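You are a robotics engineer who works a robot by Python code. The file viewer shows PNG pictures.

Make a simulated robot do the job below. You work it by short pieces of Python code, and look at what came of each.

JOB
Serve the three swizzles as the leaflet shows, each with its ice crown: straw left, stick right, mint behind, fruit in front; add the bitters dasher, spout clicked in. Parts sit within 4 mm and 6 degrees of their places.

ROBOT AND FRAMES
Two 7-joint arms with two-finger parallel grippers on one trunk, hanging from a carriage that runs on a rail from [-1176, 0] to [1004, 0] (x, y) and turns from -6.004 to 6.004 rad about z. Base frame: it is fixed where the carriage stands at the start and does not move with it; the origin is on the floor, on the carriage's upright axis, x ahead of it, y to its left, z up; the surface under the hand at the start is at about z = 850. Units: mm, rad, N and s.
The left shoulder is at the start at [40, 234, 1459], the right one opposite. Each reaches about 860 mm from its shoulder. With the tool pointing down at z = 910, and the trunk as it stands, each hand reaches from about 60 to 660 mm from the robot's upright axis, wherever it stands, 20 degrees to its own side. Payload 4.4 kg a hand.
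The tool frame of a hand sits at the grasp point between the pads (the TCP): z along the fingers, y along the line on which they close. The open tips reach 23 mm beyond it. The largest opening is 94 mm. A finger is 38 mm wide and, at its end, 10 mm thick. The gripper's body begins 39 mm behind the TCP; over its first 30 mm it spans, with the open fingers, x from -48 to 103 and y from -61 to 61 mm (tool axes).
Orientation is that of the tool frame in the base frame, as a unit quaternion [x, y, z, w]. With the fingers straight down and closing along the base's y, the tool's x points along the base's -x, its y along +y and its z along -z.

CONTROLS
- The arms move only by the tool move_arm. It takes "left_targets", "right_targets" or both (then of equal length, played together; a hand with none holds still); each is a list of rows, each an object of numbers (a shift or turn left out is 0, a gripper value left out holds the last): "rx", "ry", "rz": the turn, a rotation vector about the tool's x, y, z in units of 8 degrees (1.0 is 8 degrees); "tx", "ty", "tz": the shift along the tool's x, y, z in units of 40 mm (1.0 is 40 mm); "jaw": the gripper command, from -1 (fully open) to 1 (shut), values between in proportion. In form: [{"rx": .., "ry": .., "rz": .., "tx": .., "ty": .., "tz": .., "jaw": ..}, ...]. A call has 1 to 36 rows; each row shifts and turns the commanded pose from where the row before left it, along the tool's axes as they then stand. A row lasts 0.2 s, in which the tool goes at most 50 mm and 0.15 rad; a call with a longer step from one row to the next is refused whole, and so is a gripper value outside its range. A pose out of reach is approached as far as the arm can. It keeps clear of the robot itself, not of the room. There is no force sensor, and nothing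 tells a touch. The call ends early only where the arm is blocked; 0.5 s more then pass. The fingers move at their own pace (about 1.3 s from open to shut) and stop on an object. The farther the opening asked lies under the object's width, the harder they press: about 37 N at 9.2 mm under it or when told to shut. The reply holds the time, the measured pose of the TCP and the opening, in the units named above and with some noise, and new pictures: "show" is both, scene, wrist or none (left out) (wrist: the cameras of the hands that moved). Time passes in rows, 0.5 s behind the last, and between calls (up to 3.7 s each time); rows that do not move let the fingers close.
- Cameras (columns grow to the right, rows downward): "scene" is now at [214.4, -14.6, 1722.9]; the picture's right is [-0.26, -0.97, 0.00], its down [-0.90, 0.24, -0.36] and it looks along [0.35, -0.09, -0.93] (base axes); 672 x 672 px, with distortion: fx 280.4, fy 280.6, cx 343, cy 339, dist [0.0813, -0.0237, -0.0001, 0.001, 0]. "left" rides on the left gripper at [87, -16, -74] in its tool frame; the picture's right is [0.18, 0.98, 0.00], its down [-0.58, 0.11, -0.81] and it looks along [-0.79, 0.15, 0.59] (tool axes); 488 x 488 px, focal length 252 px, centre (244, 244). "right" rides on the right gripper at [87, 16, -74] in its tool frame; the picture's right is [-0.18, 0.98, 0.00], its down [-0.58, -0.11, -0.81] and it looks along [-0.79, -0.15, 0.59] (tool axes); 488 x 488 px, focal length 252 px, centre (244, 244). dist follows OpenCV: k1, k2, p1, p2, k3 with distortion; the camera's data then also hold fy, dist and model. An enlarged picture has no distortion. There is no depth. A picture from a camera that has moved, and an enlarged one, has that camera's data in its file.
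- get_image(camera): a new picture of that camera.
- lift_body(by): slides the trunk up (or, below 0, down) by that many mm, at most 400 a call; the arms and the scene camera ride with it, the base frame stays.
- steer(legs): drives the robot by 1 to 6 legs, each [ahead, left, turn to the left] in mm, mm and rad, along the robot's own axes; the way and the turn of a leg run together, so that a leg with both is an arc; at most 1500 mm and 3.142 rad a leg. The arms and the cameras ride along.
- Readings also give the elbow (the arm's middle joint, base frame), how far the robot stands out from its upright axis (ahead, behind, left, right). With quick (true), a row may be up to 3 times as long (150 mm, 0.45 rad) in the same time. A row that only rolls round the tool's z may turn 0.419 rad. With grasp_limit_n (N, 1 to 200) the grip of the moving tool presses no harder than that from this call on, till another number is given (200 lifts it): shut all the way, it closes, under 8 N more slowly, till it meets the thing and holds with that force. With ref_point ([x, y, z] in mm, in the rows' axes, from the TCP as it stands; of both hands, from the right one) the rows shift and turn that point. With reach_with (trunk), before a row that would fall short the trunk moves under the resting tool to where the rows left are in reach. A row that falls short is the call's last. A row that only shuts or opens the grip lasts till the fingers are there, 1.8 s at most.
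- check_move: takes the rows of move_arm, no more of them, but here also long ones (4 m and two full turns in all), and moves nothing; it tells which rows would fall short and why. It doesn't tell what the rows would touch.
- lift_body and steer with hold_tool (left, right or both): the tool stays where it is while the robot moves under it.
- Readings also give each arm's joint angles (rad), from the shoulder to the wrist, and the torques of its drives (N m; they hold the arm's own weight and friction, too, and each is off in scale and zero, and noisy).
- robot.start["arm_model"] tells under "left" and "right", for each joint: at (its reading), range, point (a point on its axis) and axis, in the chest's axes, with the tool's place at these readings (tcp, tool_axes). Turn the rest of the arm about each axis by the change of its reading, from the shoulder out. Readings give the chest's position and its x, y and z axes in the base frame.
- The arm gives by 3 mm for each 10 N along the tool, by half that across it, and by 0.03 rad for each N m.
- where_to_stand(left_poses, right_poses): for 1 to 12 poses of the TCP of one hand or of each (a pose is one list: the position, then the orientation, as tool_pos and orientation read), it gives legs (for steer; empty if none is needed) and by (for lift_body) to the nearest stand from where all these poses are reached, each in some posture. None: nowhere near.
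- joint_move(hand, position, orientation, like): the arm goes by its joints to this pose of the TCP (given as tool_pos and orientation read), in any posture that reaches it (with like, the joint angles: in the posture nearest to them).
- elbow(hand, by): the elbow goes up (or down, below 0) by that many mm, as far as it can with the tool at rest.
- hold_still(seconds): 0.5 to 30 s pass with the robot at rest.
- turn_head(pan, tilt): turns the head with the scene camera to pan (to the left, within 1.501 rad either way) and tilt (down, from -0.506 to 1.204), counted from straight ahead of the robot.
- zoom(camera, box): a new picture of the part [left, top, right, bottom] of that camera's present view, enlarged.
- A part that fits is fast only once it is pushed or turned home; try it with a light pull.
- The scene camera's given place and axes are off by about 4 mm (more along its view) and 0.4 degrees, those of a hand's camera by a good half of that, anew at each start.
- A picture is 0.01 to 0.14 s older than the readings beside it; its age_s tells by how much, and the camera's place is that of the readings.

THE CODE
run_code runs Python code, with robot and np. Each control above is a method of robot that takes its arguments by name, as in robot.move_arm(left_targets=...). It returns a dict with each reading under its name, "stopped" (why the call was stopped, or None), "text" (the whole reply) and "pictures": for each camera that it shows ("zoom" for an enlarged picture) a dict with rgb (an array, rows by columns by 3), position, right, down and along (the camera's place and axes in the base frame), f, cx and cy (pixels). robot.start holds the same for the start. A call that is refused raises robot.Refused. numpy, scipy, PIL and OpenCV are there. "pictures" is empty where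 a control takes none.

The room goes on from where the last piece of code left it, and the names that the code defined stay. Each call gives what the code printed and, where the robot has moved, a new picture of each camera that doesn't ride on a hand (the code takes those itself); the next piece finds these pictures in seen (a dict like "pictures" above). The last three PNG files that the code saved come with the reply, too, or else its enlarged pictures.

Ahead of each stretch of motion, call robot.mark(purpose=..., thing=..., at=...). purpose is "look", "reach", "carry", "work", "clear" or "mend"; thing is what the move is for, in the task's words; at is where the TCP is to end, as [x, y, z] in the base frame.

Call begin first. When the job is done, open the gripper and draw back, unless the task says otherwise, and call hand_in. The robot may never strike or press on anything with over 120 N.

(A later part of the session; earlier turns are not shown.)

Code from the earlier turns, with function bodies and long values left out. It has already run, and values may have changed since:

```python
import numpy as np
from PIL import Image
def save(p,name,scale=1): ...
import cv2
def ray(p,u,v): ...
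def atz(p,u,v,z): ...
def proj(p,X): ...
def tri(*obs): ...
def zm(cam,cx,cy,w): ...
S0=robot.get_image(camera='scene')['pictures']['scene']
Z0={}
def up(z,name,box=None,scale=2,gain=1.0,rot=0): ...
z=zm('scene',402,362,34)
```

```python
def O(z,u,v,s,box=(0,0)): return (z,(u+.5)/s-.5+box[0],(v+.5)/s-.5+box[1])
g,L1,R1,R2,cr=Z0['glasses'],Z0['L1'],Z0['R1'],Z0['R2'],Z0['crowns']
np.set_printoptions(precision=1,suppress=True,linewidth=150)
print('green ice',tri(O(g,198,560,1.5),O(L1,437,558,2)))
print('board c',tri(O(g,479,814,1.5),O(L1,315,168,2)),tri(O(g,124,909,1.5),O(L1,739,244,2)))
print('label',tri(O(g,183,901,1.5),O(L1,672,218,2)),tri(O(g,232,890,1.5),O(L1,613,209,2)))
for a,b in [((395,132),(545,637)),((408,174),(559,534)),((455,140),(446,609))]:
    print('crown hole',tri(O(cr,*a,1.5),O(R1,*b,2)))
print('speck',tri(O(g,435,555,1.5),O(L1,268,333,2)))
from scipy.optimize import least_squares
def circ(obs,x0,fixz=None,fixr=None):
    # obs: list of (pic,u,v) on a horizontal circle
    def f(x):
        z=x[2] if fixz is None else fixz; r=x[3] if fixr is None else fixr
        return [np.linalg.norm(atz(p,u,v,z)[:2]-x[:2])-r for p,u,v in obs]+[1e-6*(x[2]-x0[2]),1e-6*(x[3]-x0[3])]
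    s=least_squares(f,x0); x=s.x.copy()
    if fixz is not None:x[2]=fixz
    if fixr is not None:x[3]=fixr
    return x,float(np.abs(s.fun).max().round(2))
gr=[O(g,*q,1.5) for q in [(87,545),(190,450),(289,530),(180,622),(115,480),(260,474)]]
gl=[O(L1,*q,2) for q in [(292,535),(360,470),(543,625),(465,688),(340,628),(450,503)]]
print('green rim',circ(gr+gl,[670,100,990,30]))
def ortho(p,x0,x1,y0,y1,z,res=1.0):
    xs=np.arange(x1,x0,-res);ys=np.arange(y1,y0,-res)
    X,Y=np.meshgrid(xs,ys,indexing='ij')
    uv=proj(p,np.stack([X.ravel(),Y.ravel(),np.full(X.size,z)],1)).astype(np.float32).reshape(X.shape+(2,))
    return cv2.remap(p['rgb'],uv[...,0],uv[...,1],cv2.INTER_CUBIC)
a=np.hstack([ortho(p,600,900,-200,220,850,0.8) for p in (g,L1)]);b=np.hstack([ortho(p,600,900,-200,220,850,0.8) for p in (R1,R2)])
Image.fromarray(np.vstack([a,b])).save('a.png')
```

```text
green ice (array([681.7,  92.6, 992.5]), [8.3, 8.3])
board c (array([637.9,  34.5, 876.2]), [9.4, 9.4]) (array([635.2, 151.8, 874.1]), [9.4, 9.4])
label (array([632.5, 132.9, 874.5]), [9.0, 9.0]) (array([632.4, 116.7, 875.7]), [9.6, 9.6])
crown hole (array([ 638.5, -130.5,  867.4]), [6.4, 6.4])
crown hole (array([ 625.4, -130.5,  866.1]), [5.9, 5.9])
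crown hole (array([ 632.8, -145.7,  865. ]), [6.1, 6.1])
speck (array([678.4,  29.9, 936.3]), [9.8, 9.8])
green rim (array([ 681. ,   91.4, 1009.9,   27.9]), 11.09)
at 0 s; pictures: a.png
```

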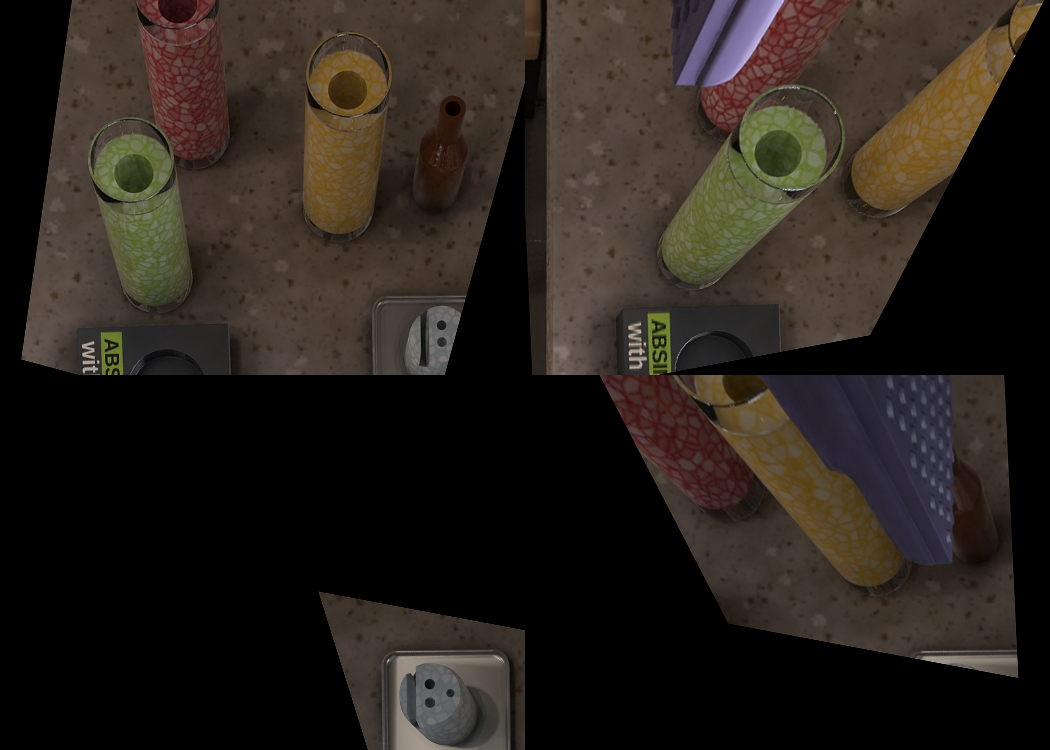

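```python
from scipy.spatial.transform import Rotation as Rot, Slerp
r=robot.get_image(camera='left'); print(r['text']); print(r.keys())
for i in range(4):
    p=robot.get_image(camera='left')['pictures']['left']; print(p['position'],(p['along']*1000),p['right']*1000)
AM=robot.start['arm_model']
def fk(side,q,full=False):
    m=AM[side];R=np.eye(3);t=np.zeros(3);pts=[]
    for i in range(7):
        a=np.array(m['axis'][i]);p=np.array(m['point'][i]);Ri=Rot.from_rotvec(a/np.linalg.norm(a)*(q[i]-m['at'][i])).as_matrix()
        pts.append(R@p+t)
        t=R@(p-Ri@p)+t;R=R@Ri
    P=R@np.array(m['tcp'])+t;RR=R@np.array(m['tool_axes']).T
    return (P,RR,pts) if full else (P,RR)
def ik(side,P,R,chest,q0,w=0.02):
    m=AM[side];lo,hi=np.array(m['range']).T
    def f(q):
        p,r=fk(side,q);return np.r_[(p+chest-P)/100,Rot.from_matrix(r.T@R).as_rotvec(),w*0.1*(q-q0)]
    s=least_squares(f,np.clip(q0,lo+.03,hi-.03),bounds=(lo+.02,hi-.02))
    return s.x,np.linalg.norm(s.fun[:3])*100,np.linalg.norm(s.fun[3:6])
R0=np.diag([-1.,1,-1])
def Rz(d): return Rot.from_euler('z',d,degrees=True).as_matrix()
def Ry(d): return Rot.from_euler('y',d,degrees=True).as_matrix()
def Rx(d): return Rot.from_euler('x',d,degrees=True).as_matrix()
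q0=np.array(AM['left']['at'])
T={'red':(795,70,985),'redup':(795,70,1150),'w3':(390,80,990),'c1':(630,-130,885),'c3':(440,-130,885),'bot':(755,-127,900),'w4':(300,78,910),'straw':(120,-110,1060),'stickup':(120,-150,1300),'g1up':(595,87,1290),'mint':(110,0,950),'spout':(495,195,880)}
for xc,zc in [(-150,1459),(-100,1560),(-50,1560),(150,1459),(220,1459)]:
    print(xc,zc,{k:round(ik('left',np.array(v,float),R0,np.array([xc,0,zc]),q0)[1]) for k,v in T.items()})
# leaflet top corner
zz=robot.zoom(camera='scene',box=[350,255,510,415])['pictures']['zoom']
A=atz(zz,228,650,850);o,d=ray(zz,555,520);print(A,o+d*(A[0]-o[0])/d[0], atz(zz,470,582,850))
```

```text
taken
dict_keys(['stopped', 'text', 'taken', 'pictures'])
[ 492.4  258.2 1324.1] [ 792.3  148.6 -591.7] [-183.6  983.     1.1]
[ 492.4  258.2 1324.1] [ 792.3  148.6 -591.7] [-183.6  983.     1.1]
[ 492.4  258.2 1324.1] [ 792.3  148.6 -591.7] [-183.6  983.     1.1]
[ 492.4  258.2 1324.1] [ 792.3  148.6 -591.7] [-183.6  983.     1.1]
-150 1459 {'red': 176, 'redup': 120, 'w3': 0, 'c1': 146, 'c3': 35, 'bot': 230, 'w4': 0, 'straw': 0, 'stickup': 0, 'g1up': 5, 'mint': 0, 'spout': 14}
-100 1560 {'red': 183, 'redup': 110, 'w3': 0, 'c1': 171, 'c3': 62, 'bot': 247, 'w4': 0, 'straw': 0, 'stickup': 0, 'g1up': 0, 'mint': 0, 'spout': 32}
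-50 1560 {'red': 144, 'redup': 74, 'w3': 0, 'c1': 139, 'c3': 40, 'bot': 211, 'w4': 0, 'straw': 0, 'stickup': 0, 'g1up': 0, 'mint': 0, 'spout': 11}
150 1459 {'red': 0, 'redup': 0, 'w3': 0, 'c1': 1, 'c3': 0, 'bot': 35, 'w4': 0, 'straw': 0, 'stickup': 32, 'g1up': 0, 'mint': 0, 'spout': 0}
220 1459 {'red': 0, 'redup': 0, 'w3': 0, 'c1': 0, 'c3': 0, 'bot': 11, 'w4': 0, 'straw': 0, 'stickup': 28, 'g1up': 0, 'mint': 0, 'spout': 0}
[ 273.7 -217.2  850. ] [ 273.7 -339.1 1121.1] [ 274.  -405.1  850. ]
at 0 s; pictures: 028_zoom.png
```

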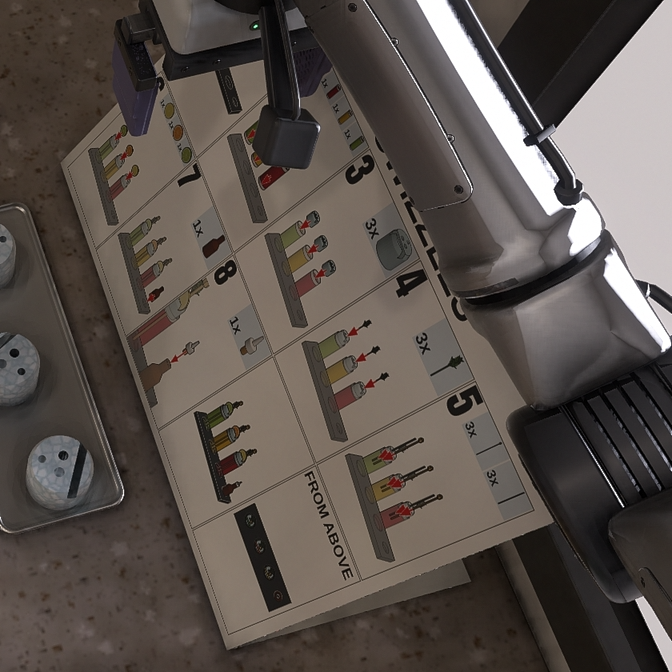

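```python
def overlay(p,lines,name,scale=1.5,gain=1.3,box=None):
    im=cv2.resize(p['rgb'],None,fx=scale,fy=scale,interpolation=cv2.INTER_CUBIC)
    im=np.clip(im.astype(float)*gain,0,255).astype(np.uint8)
    cols=[(255,0,0),(0,255,0),(0,200,255),(255,255,0),(255,0,255),(255,255,255)]
    for i,L in enumerate(lines):
        uv=(proj(p,L)+.5)*scale-.5
        if len(uv)==1: cv2.drawMarker(im,tuple(int(round(a)) for a in uv[0]),cols[i%6],cv2.MARKER_CROSS,12,1)
        else: cv2.polylines(im,[np.round(uv*16).astype(np.int32)],False,cols[i%6],1,cv2.LINE_AA,4)
    if box: im=im[box[1]:box[3],box[0]:box[2]]
    if name: Image.fromarray(im).save(name)
    return im
def seg(a,b,n=20): return np.linspace(a,b,n)
def ring(c,r,n=48):
    t=np.linspace(0,2*np.pi,n);return np.array(c)+r*np.stack([np.cos(t),np.sin(t),0*t],1)
overlay(S0,[seg((1367,-426,850),(1367,-426,1800)),seg((0,-430,850),(1367,-430,850)),seg((274,-339,1121),(690,-339,1121)),[robot.start['right_elbow']],[robot.start['right_tool_pos']],[robot.start['left_tool_pos']]],'a.png')
z=robot.zoom(camera='scene',box=[420,280,672,532])['pictures']['zoom'];up(z,'b.png',scale=1.5,gain=1.6)
```

```text
at 0 s; pictures: a.png, b.png
```

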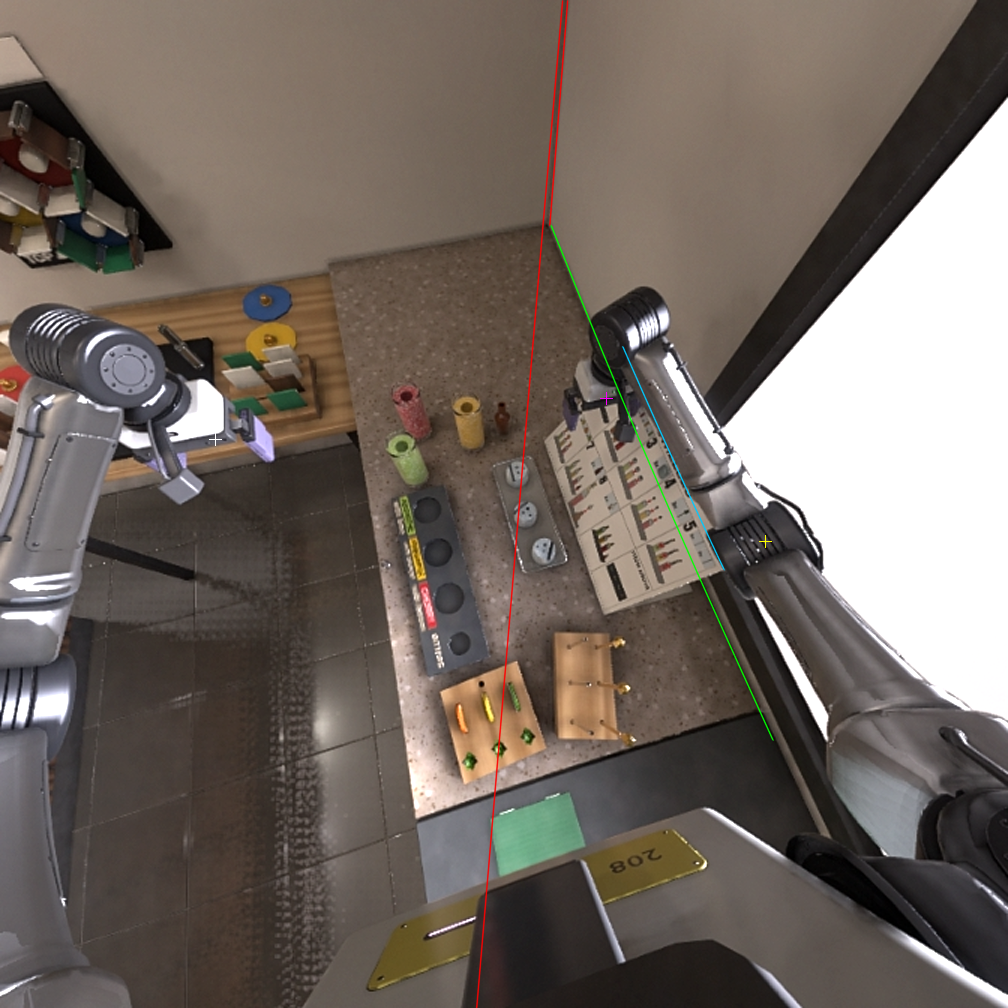

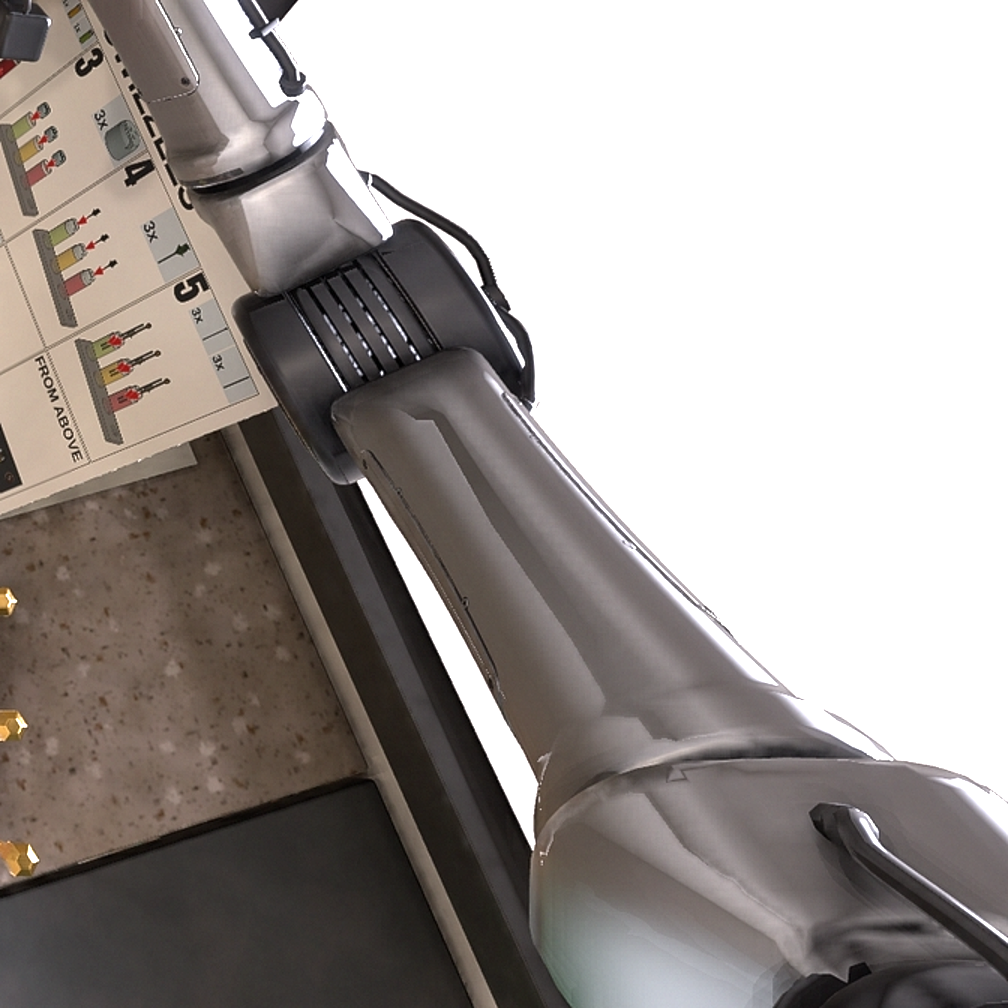

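```python
chest=np.array([0,0,1459.])
Rpark=Rx(25)@Rz(90)@R0
print(Rpark.round(2).tolist())
Ppark=np.array([680,-140,1290.])
qr0=np.array(robot.start['right_joint angles'])
def ik_elb(side,P,R,chest,q0,E):
    m=AM[side];lo,hi=np.array(m['range']).T
    def f(q):
        p,r,pts=fk(side,q,True);return np.r_[(p+chest-P)/10,10*Rot.from_matrix(r.T@R).as_rotvec(),(pts[3]+chest-E)/1000]
    return least_squares(f,np.clip(q0,lo+.03,hi-.03),bounds=(lo+.02,hi-.02)).x
qp=ik_elb('right',Ppark,Rpark,chest,qr0,np.array([400,-270,1250]))
print(qp.round(3).tolist())
for s in np.linspace(0,1,6):
    p,r,pts=fk('right',qr0+(qp-qr0)*s,True);print(p+chest,'elb',pts[3]+chest,'wr',pts[5]+chest,'cam',p+chest+r@[87,16,-74])
def rows_from(P0,Rs0,poses,jaws=None):
    rows=[];P=P0;R=Rs0
    for i,(p,r) in enumerate(poses):
        t=R.T@(p-P)/40;w=np.degrees(Rot.from_matrix(R.T@r).as_rotvec())/8
        d=dict(tx=float(t[0]),ty=float(t[1]),tz=float(t[2]),rx=float(w[0]),ry=float(w[1]),rz=float(w[2]))
        if jaws is not None and jaws[i] is not None: d['jaw']=float(jaws[i])
        rows.append(d);P=p;R=r
    return rows
Pr=np.array(robot.start['right_tool_pos']);Rr=Rot.from_quat(robot.start['right_orientation']).as_matrix()
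r=robot.check_move(right_targets=rows_from(Pr,Rr,[(Ppark,Rpark)]));print(r['text'],r.keys())
ql=Rot.from_matrix(R0).as_quat().tolist()
r=robot.where_to_stand(left_poses=[list(T[k])+ql for k in ['red','w3','c1','c3']]);print(r['text'])
```

```text
[[-0.0, -1.0, 0.0], [-0.91, 0.0, 0.42], [-0.42, 0.0, -0.91]]
[1.075, 0.078, -0.242, 1.027, 0.747, -1.943, -1.185]
[ 573.8 -261.1 1155.1] elb [ 284.  -360.1 1202.4] wr [ 573.8 -261.1 1317.1] cam [ 486.8 -245.  1229.1]
[ 601.7 -242.2 1178. ] elb [ 308.3 -339.9 1218. ] wr [ 600.2 -256.3 1339.4] cam [ 513.2 -258.7 1250.1]
[ 626.6 -220.6 1203.1] elb [ 330.8 -319.2 1236.6] wr [ 624.2 -249.  1362.6] cam [ 544.8 -269.  1268.5]
[ 648.2 -196.4 1230.4] elb [ 351.  -298.4 1258. ] wr [ 645.6 -238.7 1386.7] cam [ 581.5 -272.8 1285.2]
[ 666.1 -169.4 1259.4] elb [ 368.6 -277.3 1281.8] wr [ 664.2 -225.3 1411.5] cam [ 622.  -267.2 1301.8]
[ 680. -140. 1290.] elb [ 383.3 -256.1 1307.7] wr [ 679.9 -208.5 1436.8] cam [ 664.  -250.1 1320.3]
every row is in reach dict_keys(['stopped', 'text', 'every row is in reach', 'pictures'])
legs: [[450.1, 0.0, 0.0]]
by: 0.0
at 0 s; pictures: scene
```

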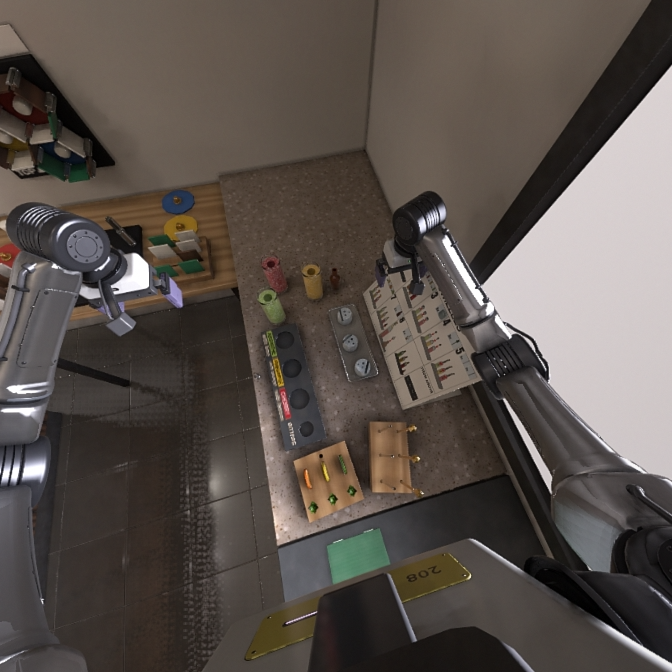

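```python
Z0['hl']=zm('scene',140,295,112);Z0['hr']=zm('scene',405,262,80)
Z0['far']=zm('scene',300,215,112)
Z0['R3']=robot.zoom(camera='right',box=[150,0,400,250])['pictures']['zoom']
ST=dict(robot.start);LOG=[]
def upd(r,pr=True):
    global ST
    ST={k:v for k,v in r.items() if k!='pictures'};LOG.append(ST)
    if pr:
        print('t',r['clock'],'stopped',r['stopped'],'| L',r['left_tool_pos'],r['left_orientation'],'open',r['left_opening'],'| chest',r['chest position'],'| Relb',r['right_elbow'],'Lelb',r['left_elbow'])
    return r
def pose(side='left'):
    return np.array(ST[side+'_tool_pos'],float),Rot.from_quat(ST[side+'_orientation']).as_matrix()
robot.mark(purpose='clear',thing='idle right arm, off the leaflet',at=Ppark.tolist())
r=upd(robot.joint_move(hand='right',position=Ppark.tolist(),orientation=Rot.from_matrix(Rpark).as_quat().tolist(),like=qp.tolist()));print(r['text'])
p=robot.get_image(camera='right')['pictures']['right'];save(p,'r.png',1.5)
```

```text
t 2.4 stopped None | L [577.8, 274.4, 1250.4] [0.0, 1.0, 0.0, 0.0] open 94.1 | chest [0.2, 1.3, 1458.9] | Relb [384.8, -281.3, 1317.2] Lelb [316.9, 430.1, 1300.8]
clock: 2.4
left_tool_pos: [577.8, 274.4, 1250.4]
left_orientation: [0.0, 1.0, 0.0, 0.0]
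left_opening: 94.1
left_joint angles: [0.976, 0.618, -0.742, 1.566, 1.049, -1.97, 0.635]
left_joint torques: [19.1, 3.01, 7.18, 4.35, 0.03, -0.02, 0.01]
left_elbow: [316.9, 430.1, 1300.8]
right_tool_pos: [680.5, -139.5, 1290.8]
right_orientation: [-0.69, 0.69, 0.155, 0.152]
right_opening: 94.0
right_joint angles: [1.108, 0.164, -0.424, 1.021, 0.942, -1.866, -1.112]
right_joint torques: [23.48, 4.35, 5.24, 5.41, 0.42, -0.27, 0.37]
right_elbow: [384.8, -281.3, 1317.2]
trunk travel left (down, up): [-596.0, 174.0]
robot x, y, heading: [2.8, 1.3, -0.003]
stands out: [742.0, 94.0, 519.0, 355.0]
chest position: [0.2, 1.3, 1458.9]
chest axes: [[1.0, 0.0, 0.0], [0.0, 1.0, 0.0], [0.0, 0.0, 1.0]]
head pan, tilt: [-0.262, 1.201]
at 2 s; pictures: scene, r.png
```

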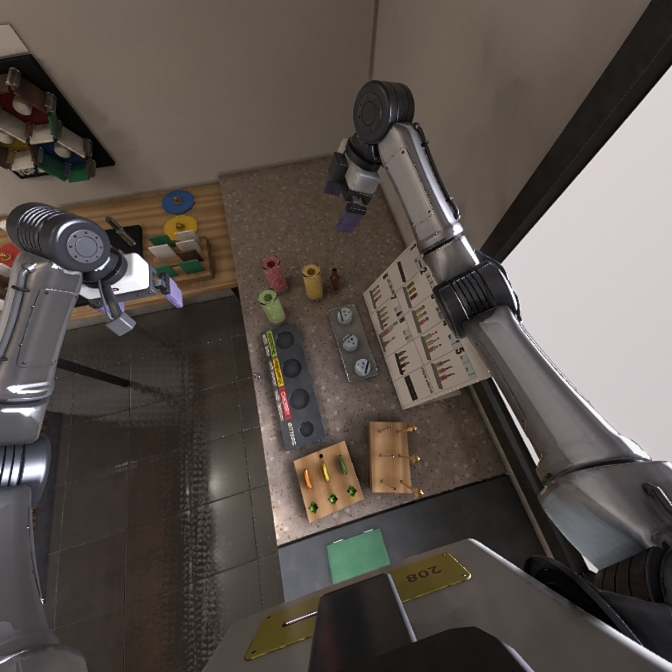

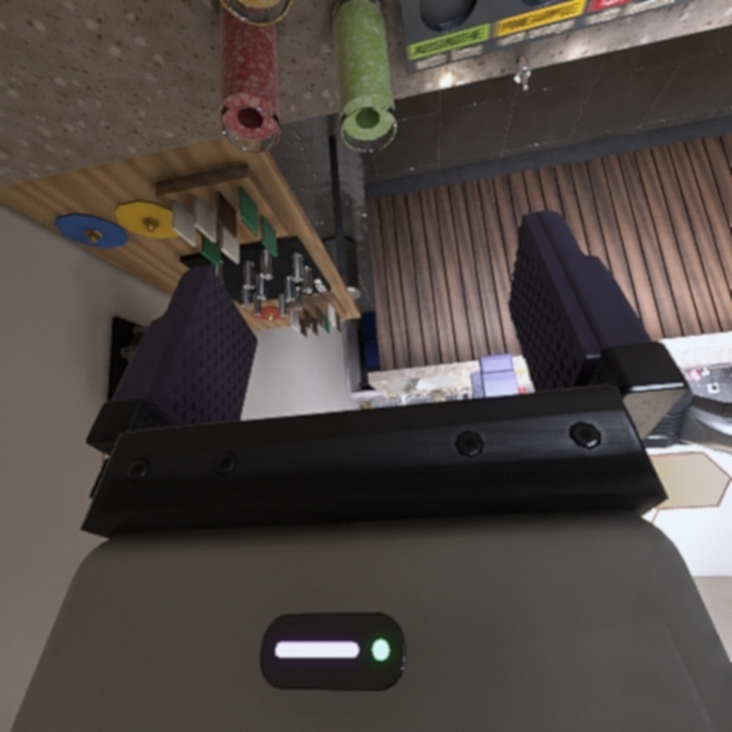

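```python
PICS=[]   # (tag, cam, pic)
def snap(cam,box=None,tag=''):
    p=robot.get_image(camera=cam)['pictures'][cam] if box is None else robot.zoom(camera=cam,box=list(box))['pictures']['zoom']
    p['cam']=cam;p['t']=ST['clock'];p['tag']=tag;p['st']=ST;PICS.append(p);return p
for k,p in Z0.items():
    p['cam']='left' if k[0]=='L' else 'right' if k[0]=='R' else 'scene';p['t']=0;p['tag']=k;p['st']=dict(robot.start);PICS.append(p)
Ra=snap('right',(130,0,280,150),'Ra');Rb=snap('right',(260,0,400,140),'Rb');Rc=snap('right',(0,0,150,150),'Rc')
Sh=snap('scene',(300,150,400,250),'hr2')
def path(P0,Rs0,wps,v=40.,w=0.12,blend=30.,vend=None):
    """wps: list of (P,R). rounded corners, eased speed. returns list of poses"""
    Ps=[np.array(P0,float)]+[np.array(a[0],float) for a in wps];Rs=Rot.from_matrix(np.array([Rs0]+[a[1] for a in wps]))
    n=len(Ps);L=[max(np.linalg.norm(Ps[i+1]-Ps[i]),1e-6) for i in range(n-1)]
    sl=Slerp(np.arange(n),Rs);pts=[];us=[]
    b=[0]+[min(blend,L[i-1]*.5,L[i]*.5) for i in range(1,n-1)]+[0]
    for i in range(n-1):
        for s in np.linspace(b[i]/L[i],1-b[i+1]/L[i],40): pts.append(Ps[i]+(Ps[i+1]-Ps[i])*s);us.append(i+s)
        if i<n-2:
            A=Ps[i+1]-(Ps[i+1]-Ps[i])*b[i+1]/L[i];B=Ps[i+1]+(Ps[i+2]-Ps[i+1])*b[i+1]/L[i+1]
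            ua=i+1-b[i+1]/L[i];ub=i+1+b[i+1]/L[i+1]
            for s in np.linspace(0,1,20)[1:-1]: pts.append((1-s)**2*A+2*s*(1-s)*Ps[i+1]+s*s*B);us.append((1-s)**2*ua+2*s*(1-s)*(i+1)+s*s*ub)
    pts=np.array(pts);us=np.clip(us,0,n-1);rr=sl(us)
    dp=np.linalg.norm(np.diff(pts,axis=0),axis=1)/v;dr=(rr[:-1].inv()*rr[1:]).magnitude()/w
    c=np.r_[0,np.cumsum(np.maximum(dp,dr)+1e-9)];tot=c[-1]
    N=max(1,int(np.ceil(tot+(2 if tot>1.5 else 0))))
    sp=np.ones(N)
    if N>=4: sp[0]=.4;sp[1]=.8;sp[-2]=.6;sp[-1]=.25
    elif N>=2: sp[-1]=.6
    while tot/sp.sum()>1.15: sp=np.insert(sp,len(sp)//2,1.)
    cs=np.cumsum(sp)/sp.sum()*tot
    return [(np.array([np.interp(x,c,pts[:,k]) for k in range(3)]),sl(float(np.clip(np.interp(x,c,us),0,n-1))).as_matrix()) for x in cs]
def jawv(mm): return float(np.clip(1-2*mm/94.,-1,1))
def go(wps,v=40.,w=0.12,blend=30.,jaw=None,jaw_at=0,check=True,start=None,pre=[],post=[],**kw):
    P0,Rs0=pose() if start is None else start
    ps=path(P0,Rs0,wps,v,w,blend);js=[None]*len(ps)
    if jaw is not None: js[min(jaw_at,len(ps)-1)]=jawv(jaw)
    rows=list(pre)+rows_from(P0,Rs0,ps,js)+list(post)
    assert len(rows)<=36,len(rows)
    if check:
        c=robot.check_move(left_targets=rows)
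        if 'every row is in reach' not in c['text']: print('CHECK',c['text']);raise RuntimeError('reach')
    r=upd(robot.move_arm(left_targets=rows,**kw))
    P,R=pose();print('  rows',len(rows),'err',(P-ps[-1][0]).round(1),'deg',np.degrees(Rot.from_matrix(R@ps[-1][1].T).as_rotvec()).round(2).tolist())
    return r
robot.mark(purpose='reach',thing='green swizzle glass',at=[400,95,1130])
go([((400,95,1130),R0)])
La=snap('left',None,'La');Lb=snap('left',(100,0,300,200),'Lb');Lc=snap('left',(250,0,450,200),'Lc')
save(La,'l.png',1.5);up(Ra,'a.png',scale=2);up(Rb,'b.png',scale=2)
```

```text
t 4.8 stopped None | L [399.5, 95.1, 1129.5] [0.0, 1.0, 0.0, 0.0] open 94.1 | chest [0.2, 1.3, 1459.1] | Relb [384.5, -282.8, 1317.5] Lelb [299.7, 404.1, 1249.0]
  rows 9 err [-0.5  0.1 -0.5] deg [0.0, 0.0, 0.0]
at 5 s; pictures: scene, l.png, a.png, b.png
```

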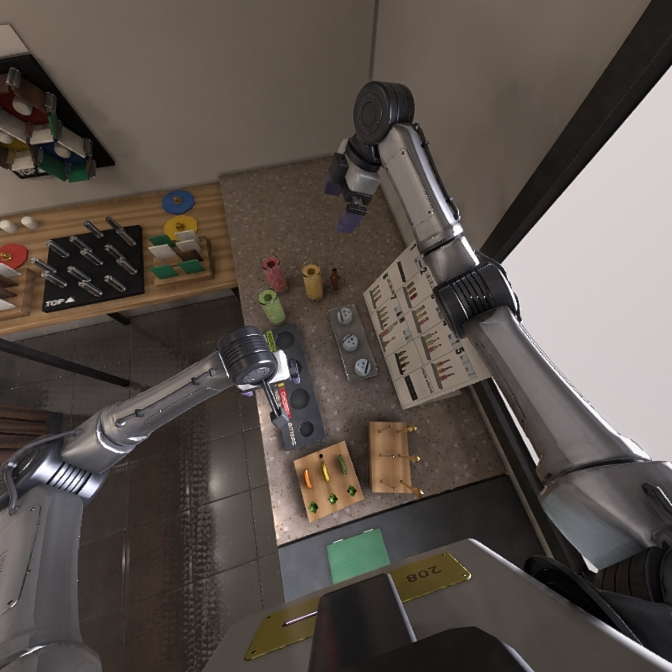

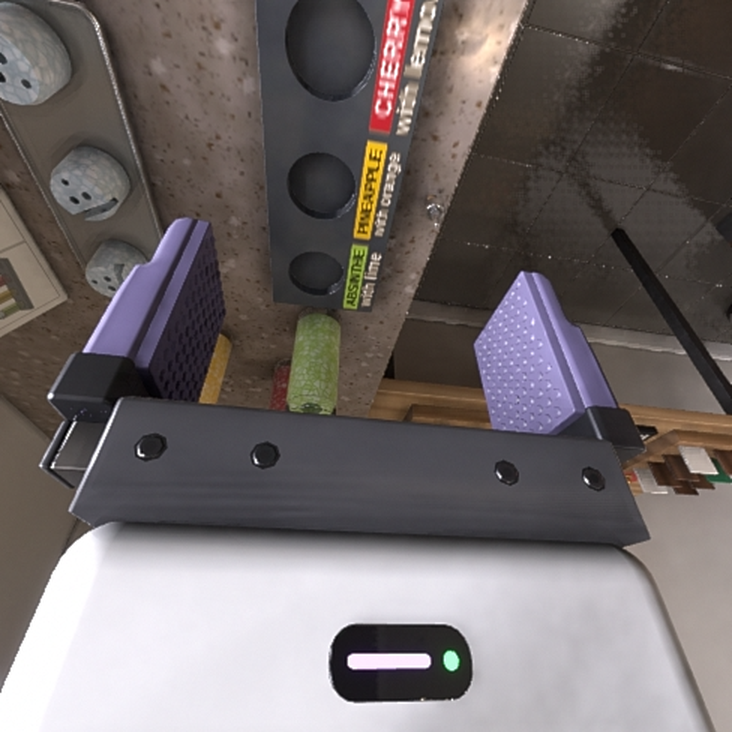

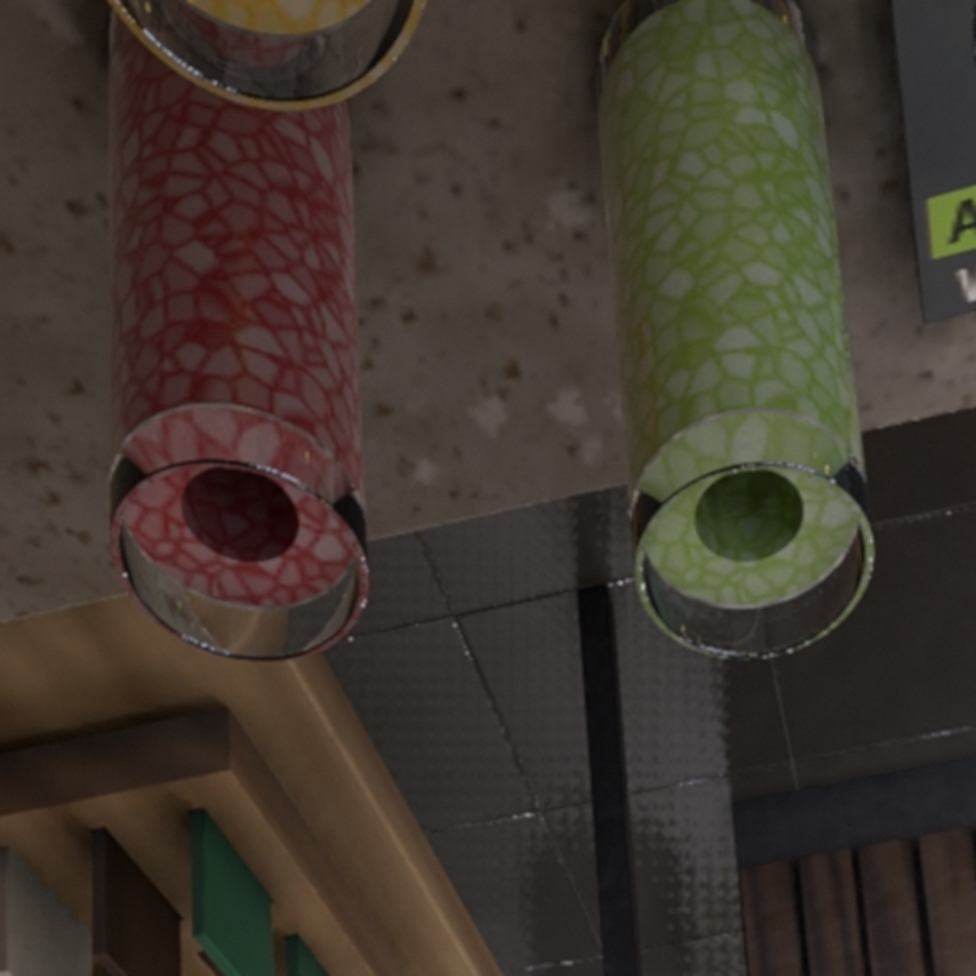

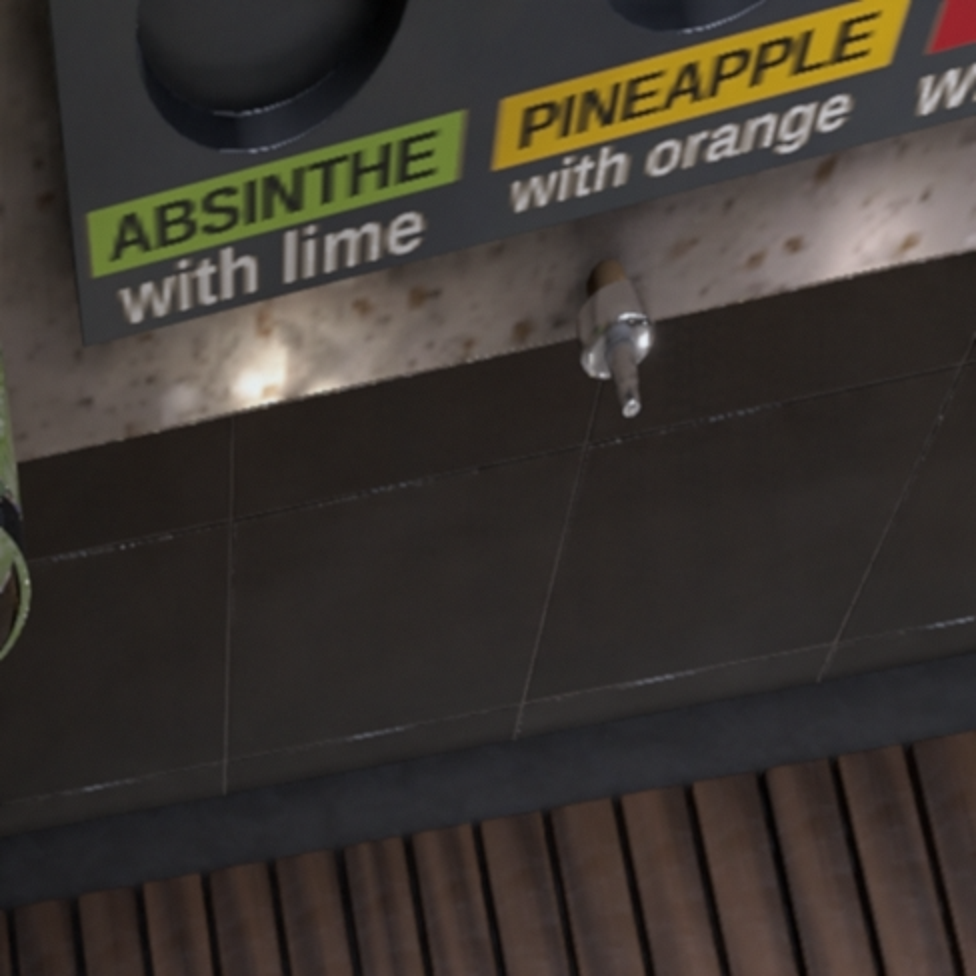

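```python
Ld=snap('left',(0,0,150,150),'Ld');Le=snap('left',(0,80,130,210),'Le');Lf=snap('left',(160,0,290,130),'Lf');Lg=snap('left',(160,90,310,240),'Lg')
Sl=snap('scene',(210,310,322,422),'hl2')
robot.mark(purpose='reach',thing='green swizzle glass',at=[680,95,1130])
r=upd(robot.steer(legs=[[280,0,0]]));print(r['robot x, y, heading'],r['chest axes'])
L2=snap('left',None,'L2');save(L2,'l.png',1.5)
up(Ld,'a.png',scale=2);up(Lg,'b.png',scale=2)
```

```text
t 7.0 stopped None | L [680.2, 94.6, 1129.5] [-0.001, 1.0, 0.0, 0.0] open 94.1 | chest [279.5, -0.7, 1460.5] | Relb [667.0, -283.9, 1318.8] Lelb [579.9, 401.1, 1248.7]
[282.7, 1.3, -0.001] [[1.0, 0.0016, 0.0002], [-0.0016, 1.0, 0.0], [-0.0002, 0.0, 1.0]]
at 7 s; pictures: scene, l.png, a.png, b.png
```

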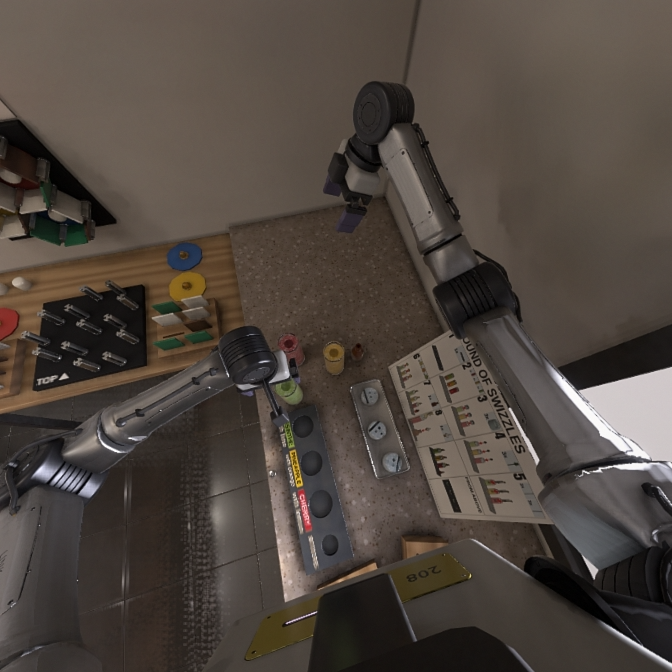

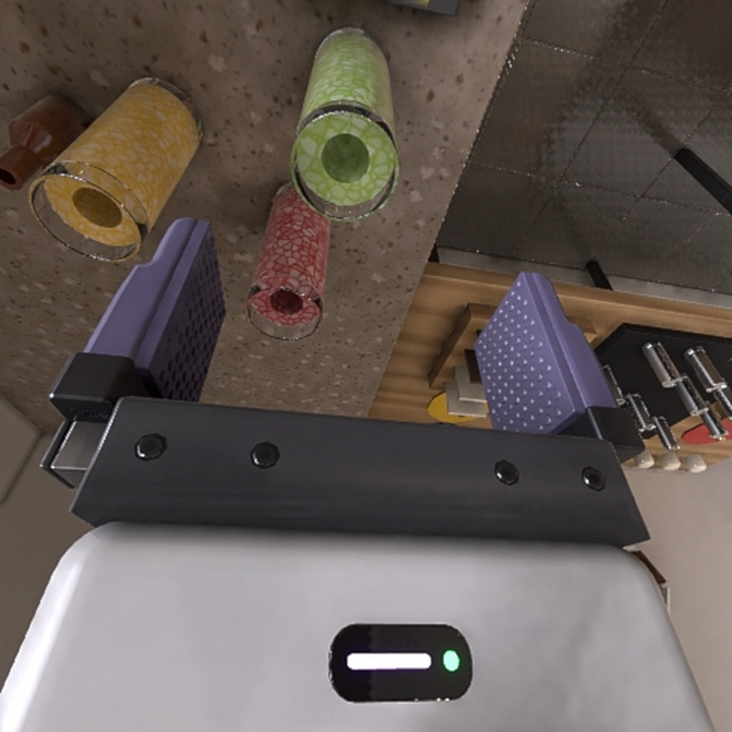

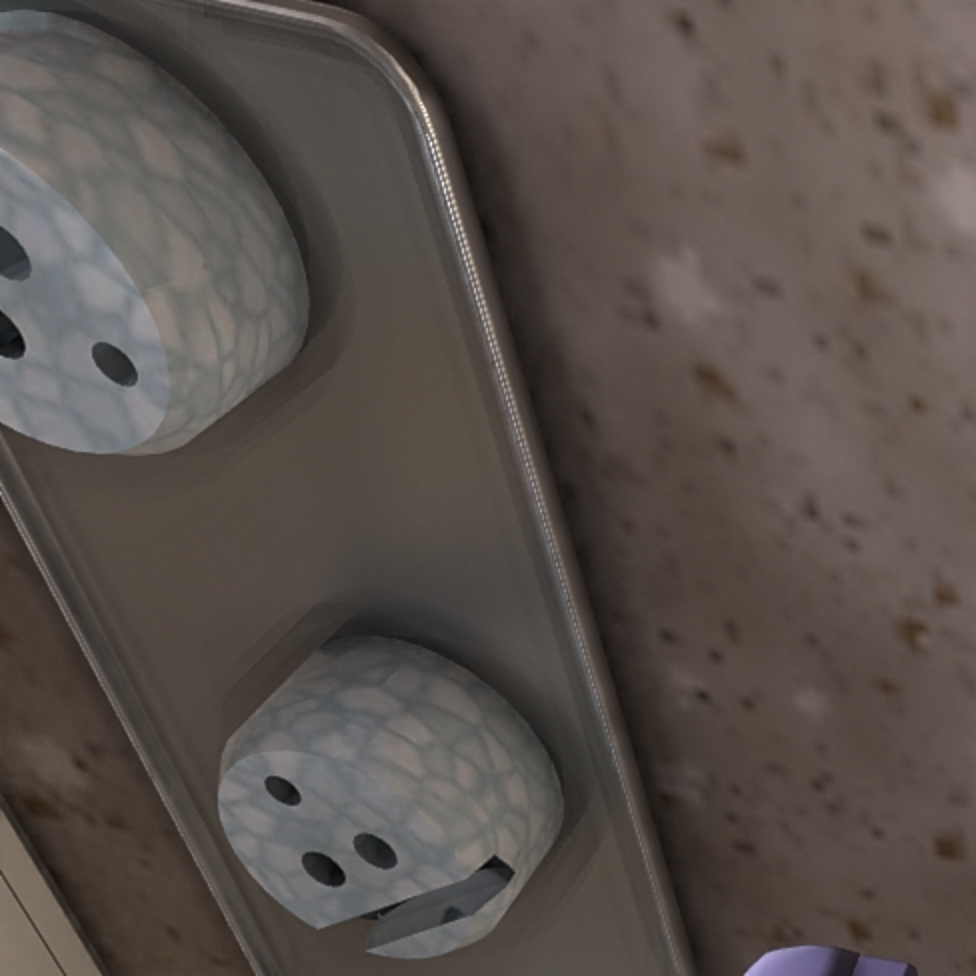

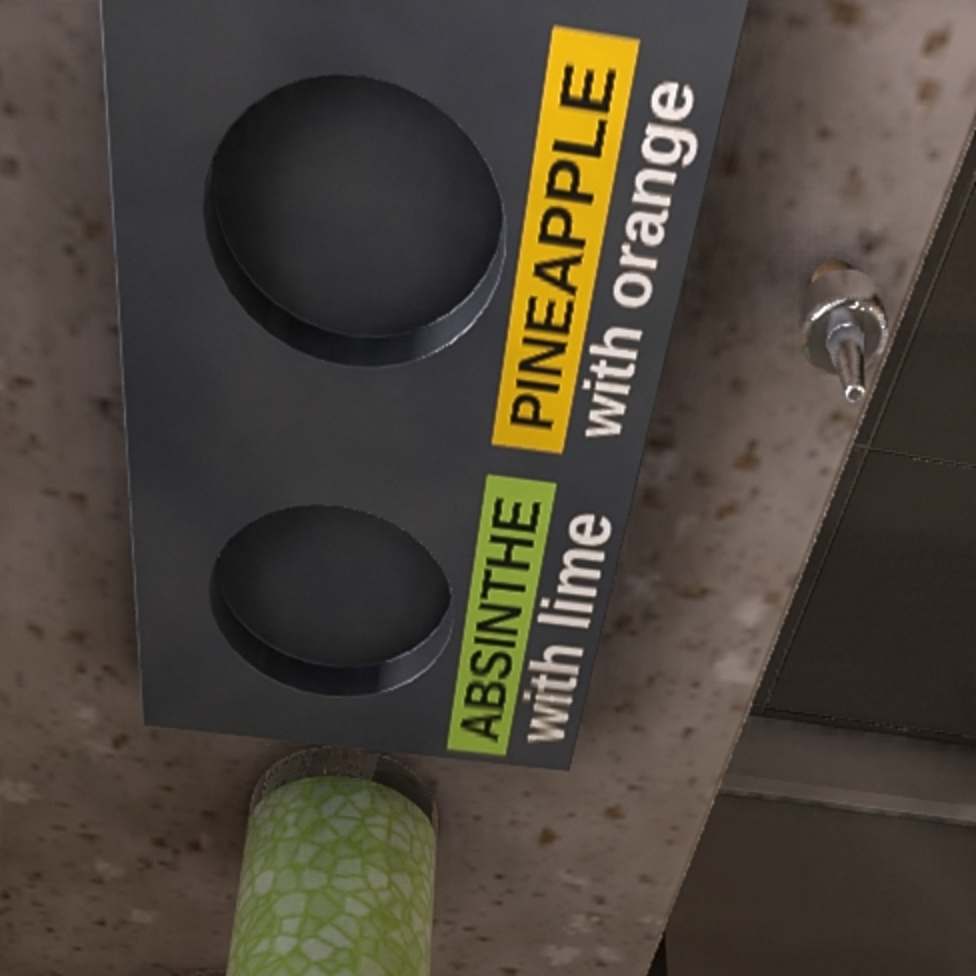

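```python
L2a=snap('left',(160,0,310,150),'L2a');L2b=snap('left',(0,20,170,190),'L2b');L2c=snap('left',(130,120,280,270),'L2c')
S1={}
for k,(cx,cy) in dict(gl=(325,360),cr=(378,430),b1=(305,450),b2=(325,530),far=(320,280),mid=(390,510)).items():
    S1[k]=snap('scene',(cx-56,cy-56,cx+56,cy+56),'S1'+k)
R2a=snap('right',(130,0,280,150),'R2a');R2b=snap('right',(260,0,410,150),'R2b');R2c=snap('right',(338,0,488,150),'R2c')
CAL={c:np.zeros(6) for c in ('left','right','scene')}
def Cm(p): return np.stack([p['right'],p['down'],p['along']],1)
def cor(p,cal=None,extra=None):
    x=(CAL if cal is None else cal)[p['cam']]
    if extra is not None: x=x+extra
    U,_,Vt=np.linalg.svd(Cm(p));C=U@Vt
    q=dict(p);q['position']=p['position']+C@x[:3];C2=C@Rot.from_rotvec(x[3:]/1000).as_matrix()
    q['right'],q['down'],q['along']=C2.T;return q
GX=(0,1100,-230,215);RES=0.6
def rect(p,z=850):
    x0,x1,y0,y1=GX;xs=np.arange(x1,x0,-RES);ys=np.arange(y1,y0,-RES);X,Y=np.meshgrid(xs,ys,indexing='ij')
    W=np.stack([X.ravel(),Y.ravel(),np.full(X.size,z)],1);uv=proj(p,W).astype(np.float32).reshape(X.shape+(2,))
    h,w=p['rgb'].shape[:2];m=(uv[...,0]>1)&(uv[...,0]<w-2)&(uv[...,1]>1)&(uv[...,1]<h-2)&(((W-p['position'])@p['along']).reshape(X.shape)>0)
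    g=np.log(cv2.cvtColor(p['rgb'],cv2.COLOR_RGB2GRAY).astype(np.float32)+10)
    im=cv2.remap(g,uv[...,0],uv[...,1],cv2.INTER_LINEAR,borderMode=cv2.BORDER_REPLICATE)
    im=cv2.GaussianBlur(im,(0,0),1.5)-cv2.GaussianBlur(im,(0,0),7)
    return im,m
def match(pa,pb,ra,rb,z=850,S=45,H=28,step=45,th=0.72):
    (A,ma),(B,mb)=ra,rb;out=[];both=ma&mb
    if both.sum()<5000: return out
    ii,jj=np.where(both)
    for i in range(max(ii.min(),S+H)+H,min(ii.max(),A.shape[0]-S-H-1),step):
        for j in range(max(jj.min(),S+H),min(jj.max(),A.shape[1]-S-H-1),step):
            if not ma[i-H:i+H+1,j-H:j+H+1].all() or not mb[i,j]: continue
            Tm=A[i-H:i+H+1,j-H:j+H+1]
            if Tm.std()>0.06 or Tm.std()<0.01: continue
            c=cv2.matchTemplate(B[i-H-S:i+H+S+1,j-H-S:j+H+S+1],Tm,cv2.TM_CCOEFF_NORMED)
            a,b=np.unravel_index(c.argmax(),c.shape)
            if c[a,b]<th or min(a,b)<1 or max(a,b)>=2*S: continue
            if not mb[i+a-S-H:i+a-S+H+1,j+b-S-H:j+b-S+H+1].all(): continue
            hxx=c[a+1,b]-2*c[a,b]+c[a-1,b];hyy=c[a,b+1]-2*c[a,b]+c[a,b-1];hxy=(c[a+1,b+1]+c[a-1,b-1]-c[a+1,b-1]-c[a-1,b+1])/4
            Hs=np.array([[hxx,hxy],[hxy,hyy]]);ev=np.linalg.eigvalsh(Hs)
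            if ev[1]>0.25*ev[0]: continue
            d=-np.linalg.solve(Hs,[(c[a+1,b]-c[a-1,b])/2,(c[a,b+1]-c[a,b-1])/2])
            Wa=[GX[1]-i*RES,GX[3]-j*RES,z];Wb=[GX[1]-(i+a-S+d[0])*RES,GX[3]-(j+b-S+d[1])*RES,z]
            out.append((proj(pa,Wa)[0],proj(pb,Wb)[0]))
    return out
def allmatch(idx,z=850,S=45,others=None):
    M=[];ids=sorted(set(idx)|set(others or []));cp={i:cor(PICS[i]) for i in ids};rc={i:rect(cp[i],z) for i in ids}
    for i in ids:
        for j in ids:
            if j<=i or (i not in idx and j not in idx): continue
            if PICS[i]['cam']==PICS[j]['cam'] and np.linalg.norm(PICS[i]['position']-PICS[j]['position'])<5: continue
            m=match(cp[i],cp[j],rc[i],rc[j],z,S)
            if len(m)>=3: M.append((i,j,np.array([a for a,b in m]),np.array([b for a,b in m])))
    return M
import time;t=time.time()
MM=allmatch(list(range(len(PICS))));print(time.time()-t,len(MM),sum(len(m[2]) for m in MM))
print([(PICS[i]['tag'],PICS[j]['tag'],len(a)) for i,j,a,b in MM])
```

```text
18.29775619506836 117 1185
[('crowns', 'La', 9), ('crowns', 'Lb', 4), ('crowns', 'Ld', 3), ('crowns', 'S1cr', 16), ('crowns', 'S1b1', 10), ('crowns', 'S1mid', 3), ('glasses', 'L1', 18), ('glasses', 'R2', 7), ('glasses', 'R3', 9), ('glasses', 'Rc', 5), ('glasses', 'La', 14), ('glasses', 'Lg', 8), ('glasses', 'L2', 21), ('glasses', 'L2a', 4), ('glasses', 'L2c', 7), ('glasses', 'S1gl', 45), ('glasses', 'S1cr', 11), ('glasses', 'S1b1', 6), ('glasses', 'S1far', 26), ('glasses', 'R2a', 3), ('glasses', 'R2b', 4), ('board1', 'L1', 5), ('board1', 'La', 21), ('board1', 'Lb', 18), ('board1', 'Lc', 3), ('board1', 'Ld', 6), ('board1', 'Lg', 6), ('board1', 'L2', 4), ('board1', 'S1gl', 6), ('board1', 'S1cr', 22), ('board1', 'S1b1', 27), ('board1', 'S1b2', 6), ('board1', 'S1mid', 7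), ('board2', 'La', 9), ('board2', 'Lb', 6), ('board2', 'Lc', 3), ('board2', 'Ld', 3), ('board2', 'S1cr', 4), ('board2', 'S1b1', 7), ('board2', 'S1b2', 23), ('board2', 'S1mid', 17), ('L1', 'R2', 4), ('L1', 'far', 14), ('L1', 'R3', 8), ('L1', 'Ra', 7), ('L1', 'hr2', 5), ('L1', 'La', 18), ('L1', 'Lg', 8), ('L1', 'hl2', 5), ('L1', 'L2', 23), ('L1', 'L2a', 3), ('L1', 'L2c', 9), ('L1', 'S1gl', 18), ('L1', 'S1cr', 3), ('L1', 'S1far', 14), ('L1', 'R2b', 7), ('R2', 'far', 6), ('R2', 'hr2', 4), ('R2', 'La', 3), ('R2', 'L2', 7), ('R2', 'S1gl', 11), ('R2', 'S1far', 4), ('far', 'R3', 16), ('far', 'Rc', 17), ('far', 'L2', 12), ('far', 'L2c', 7), ('far', 'S1gl', 24), ('far', 'S1far', 65), ('far', 'R2a', 10), ('R3', 'hr2', 8), ('R3', 'S1gl', 14), ('R3', 'S1far', 14), ('Ra', 'La', 3), ('Ra', 'L2', 3), ('Rc', 'L2', 17), ('Rc', 'L2c', 17), ('Rc', 'S1gl', 6), ('Rc', 'S1far', 16), ('Rc', 'R2a', 17), ('hr2', 'S1far', 20), ('La', 'hl2', 5), ('La', 'L2', 26), ('La', 'L2a', 4), ('La', 'L2b', 3), ('La', 'L2c', 6), ('La', 'S1gl', 12), ('La', 'S1cr', 17), ('La', 'S1b1', 16), ('La', 'S1b2', 5), ('La', 'S1mid', 7), ('Lb', 'hl2', 4), ('Lb', 'S1cr', 13), ('Lb', 'S1b1', 14), ('Lb', 'S1b2', 3), ('Lb', 'S1mid', 4), ('Lc', 'S1b1', 5), ('Lc', 'S1b2', 3), ('Ld', 'S1cr', 6), ('Ld', 'S1mid', 3), ('Lg', 'hl2', 3), ('Lg', 'L2', 8), ('Lg', 'S1gl', 5), ('Lg', 'S1b1', 3), ('hl2', 'L2', 3), ('hl2', 'S1gl', 5), ('hl2', 'S1cr', 7), ('hl2', 'S1b1', 10), ('L2', 'S1gl', 13), ('L2', 'S1far', 6), ('L2', 'R2a', 16), ('L2', 'R2b', 7), ('L2b', 'S1gl', 6), ('L2c', 'S1gl', 3), ('L2c', 'S1far', 4), ('L2c', 'R2a', 16), ('L2c', 'R2b', 7), ('S1far', 'R2a', 4)]
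at 7 s; pictures: 067_zoom.png, 068_zoom.png, 069_zoom.png
```

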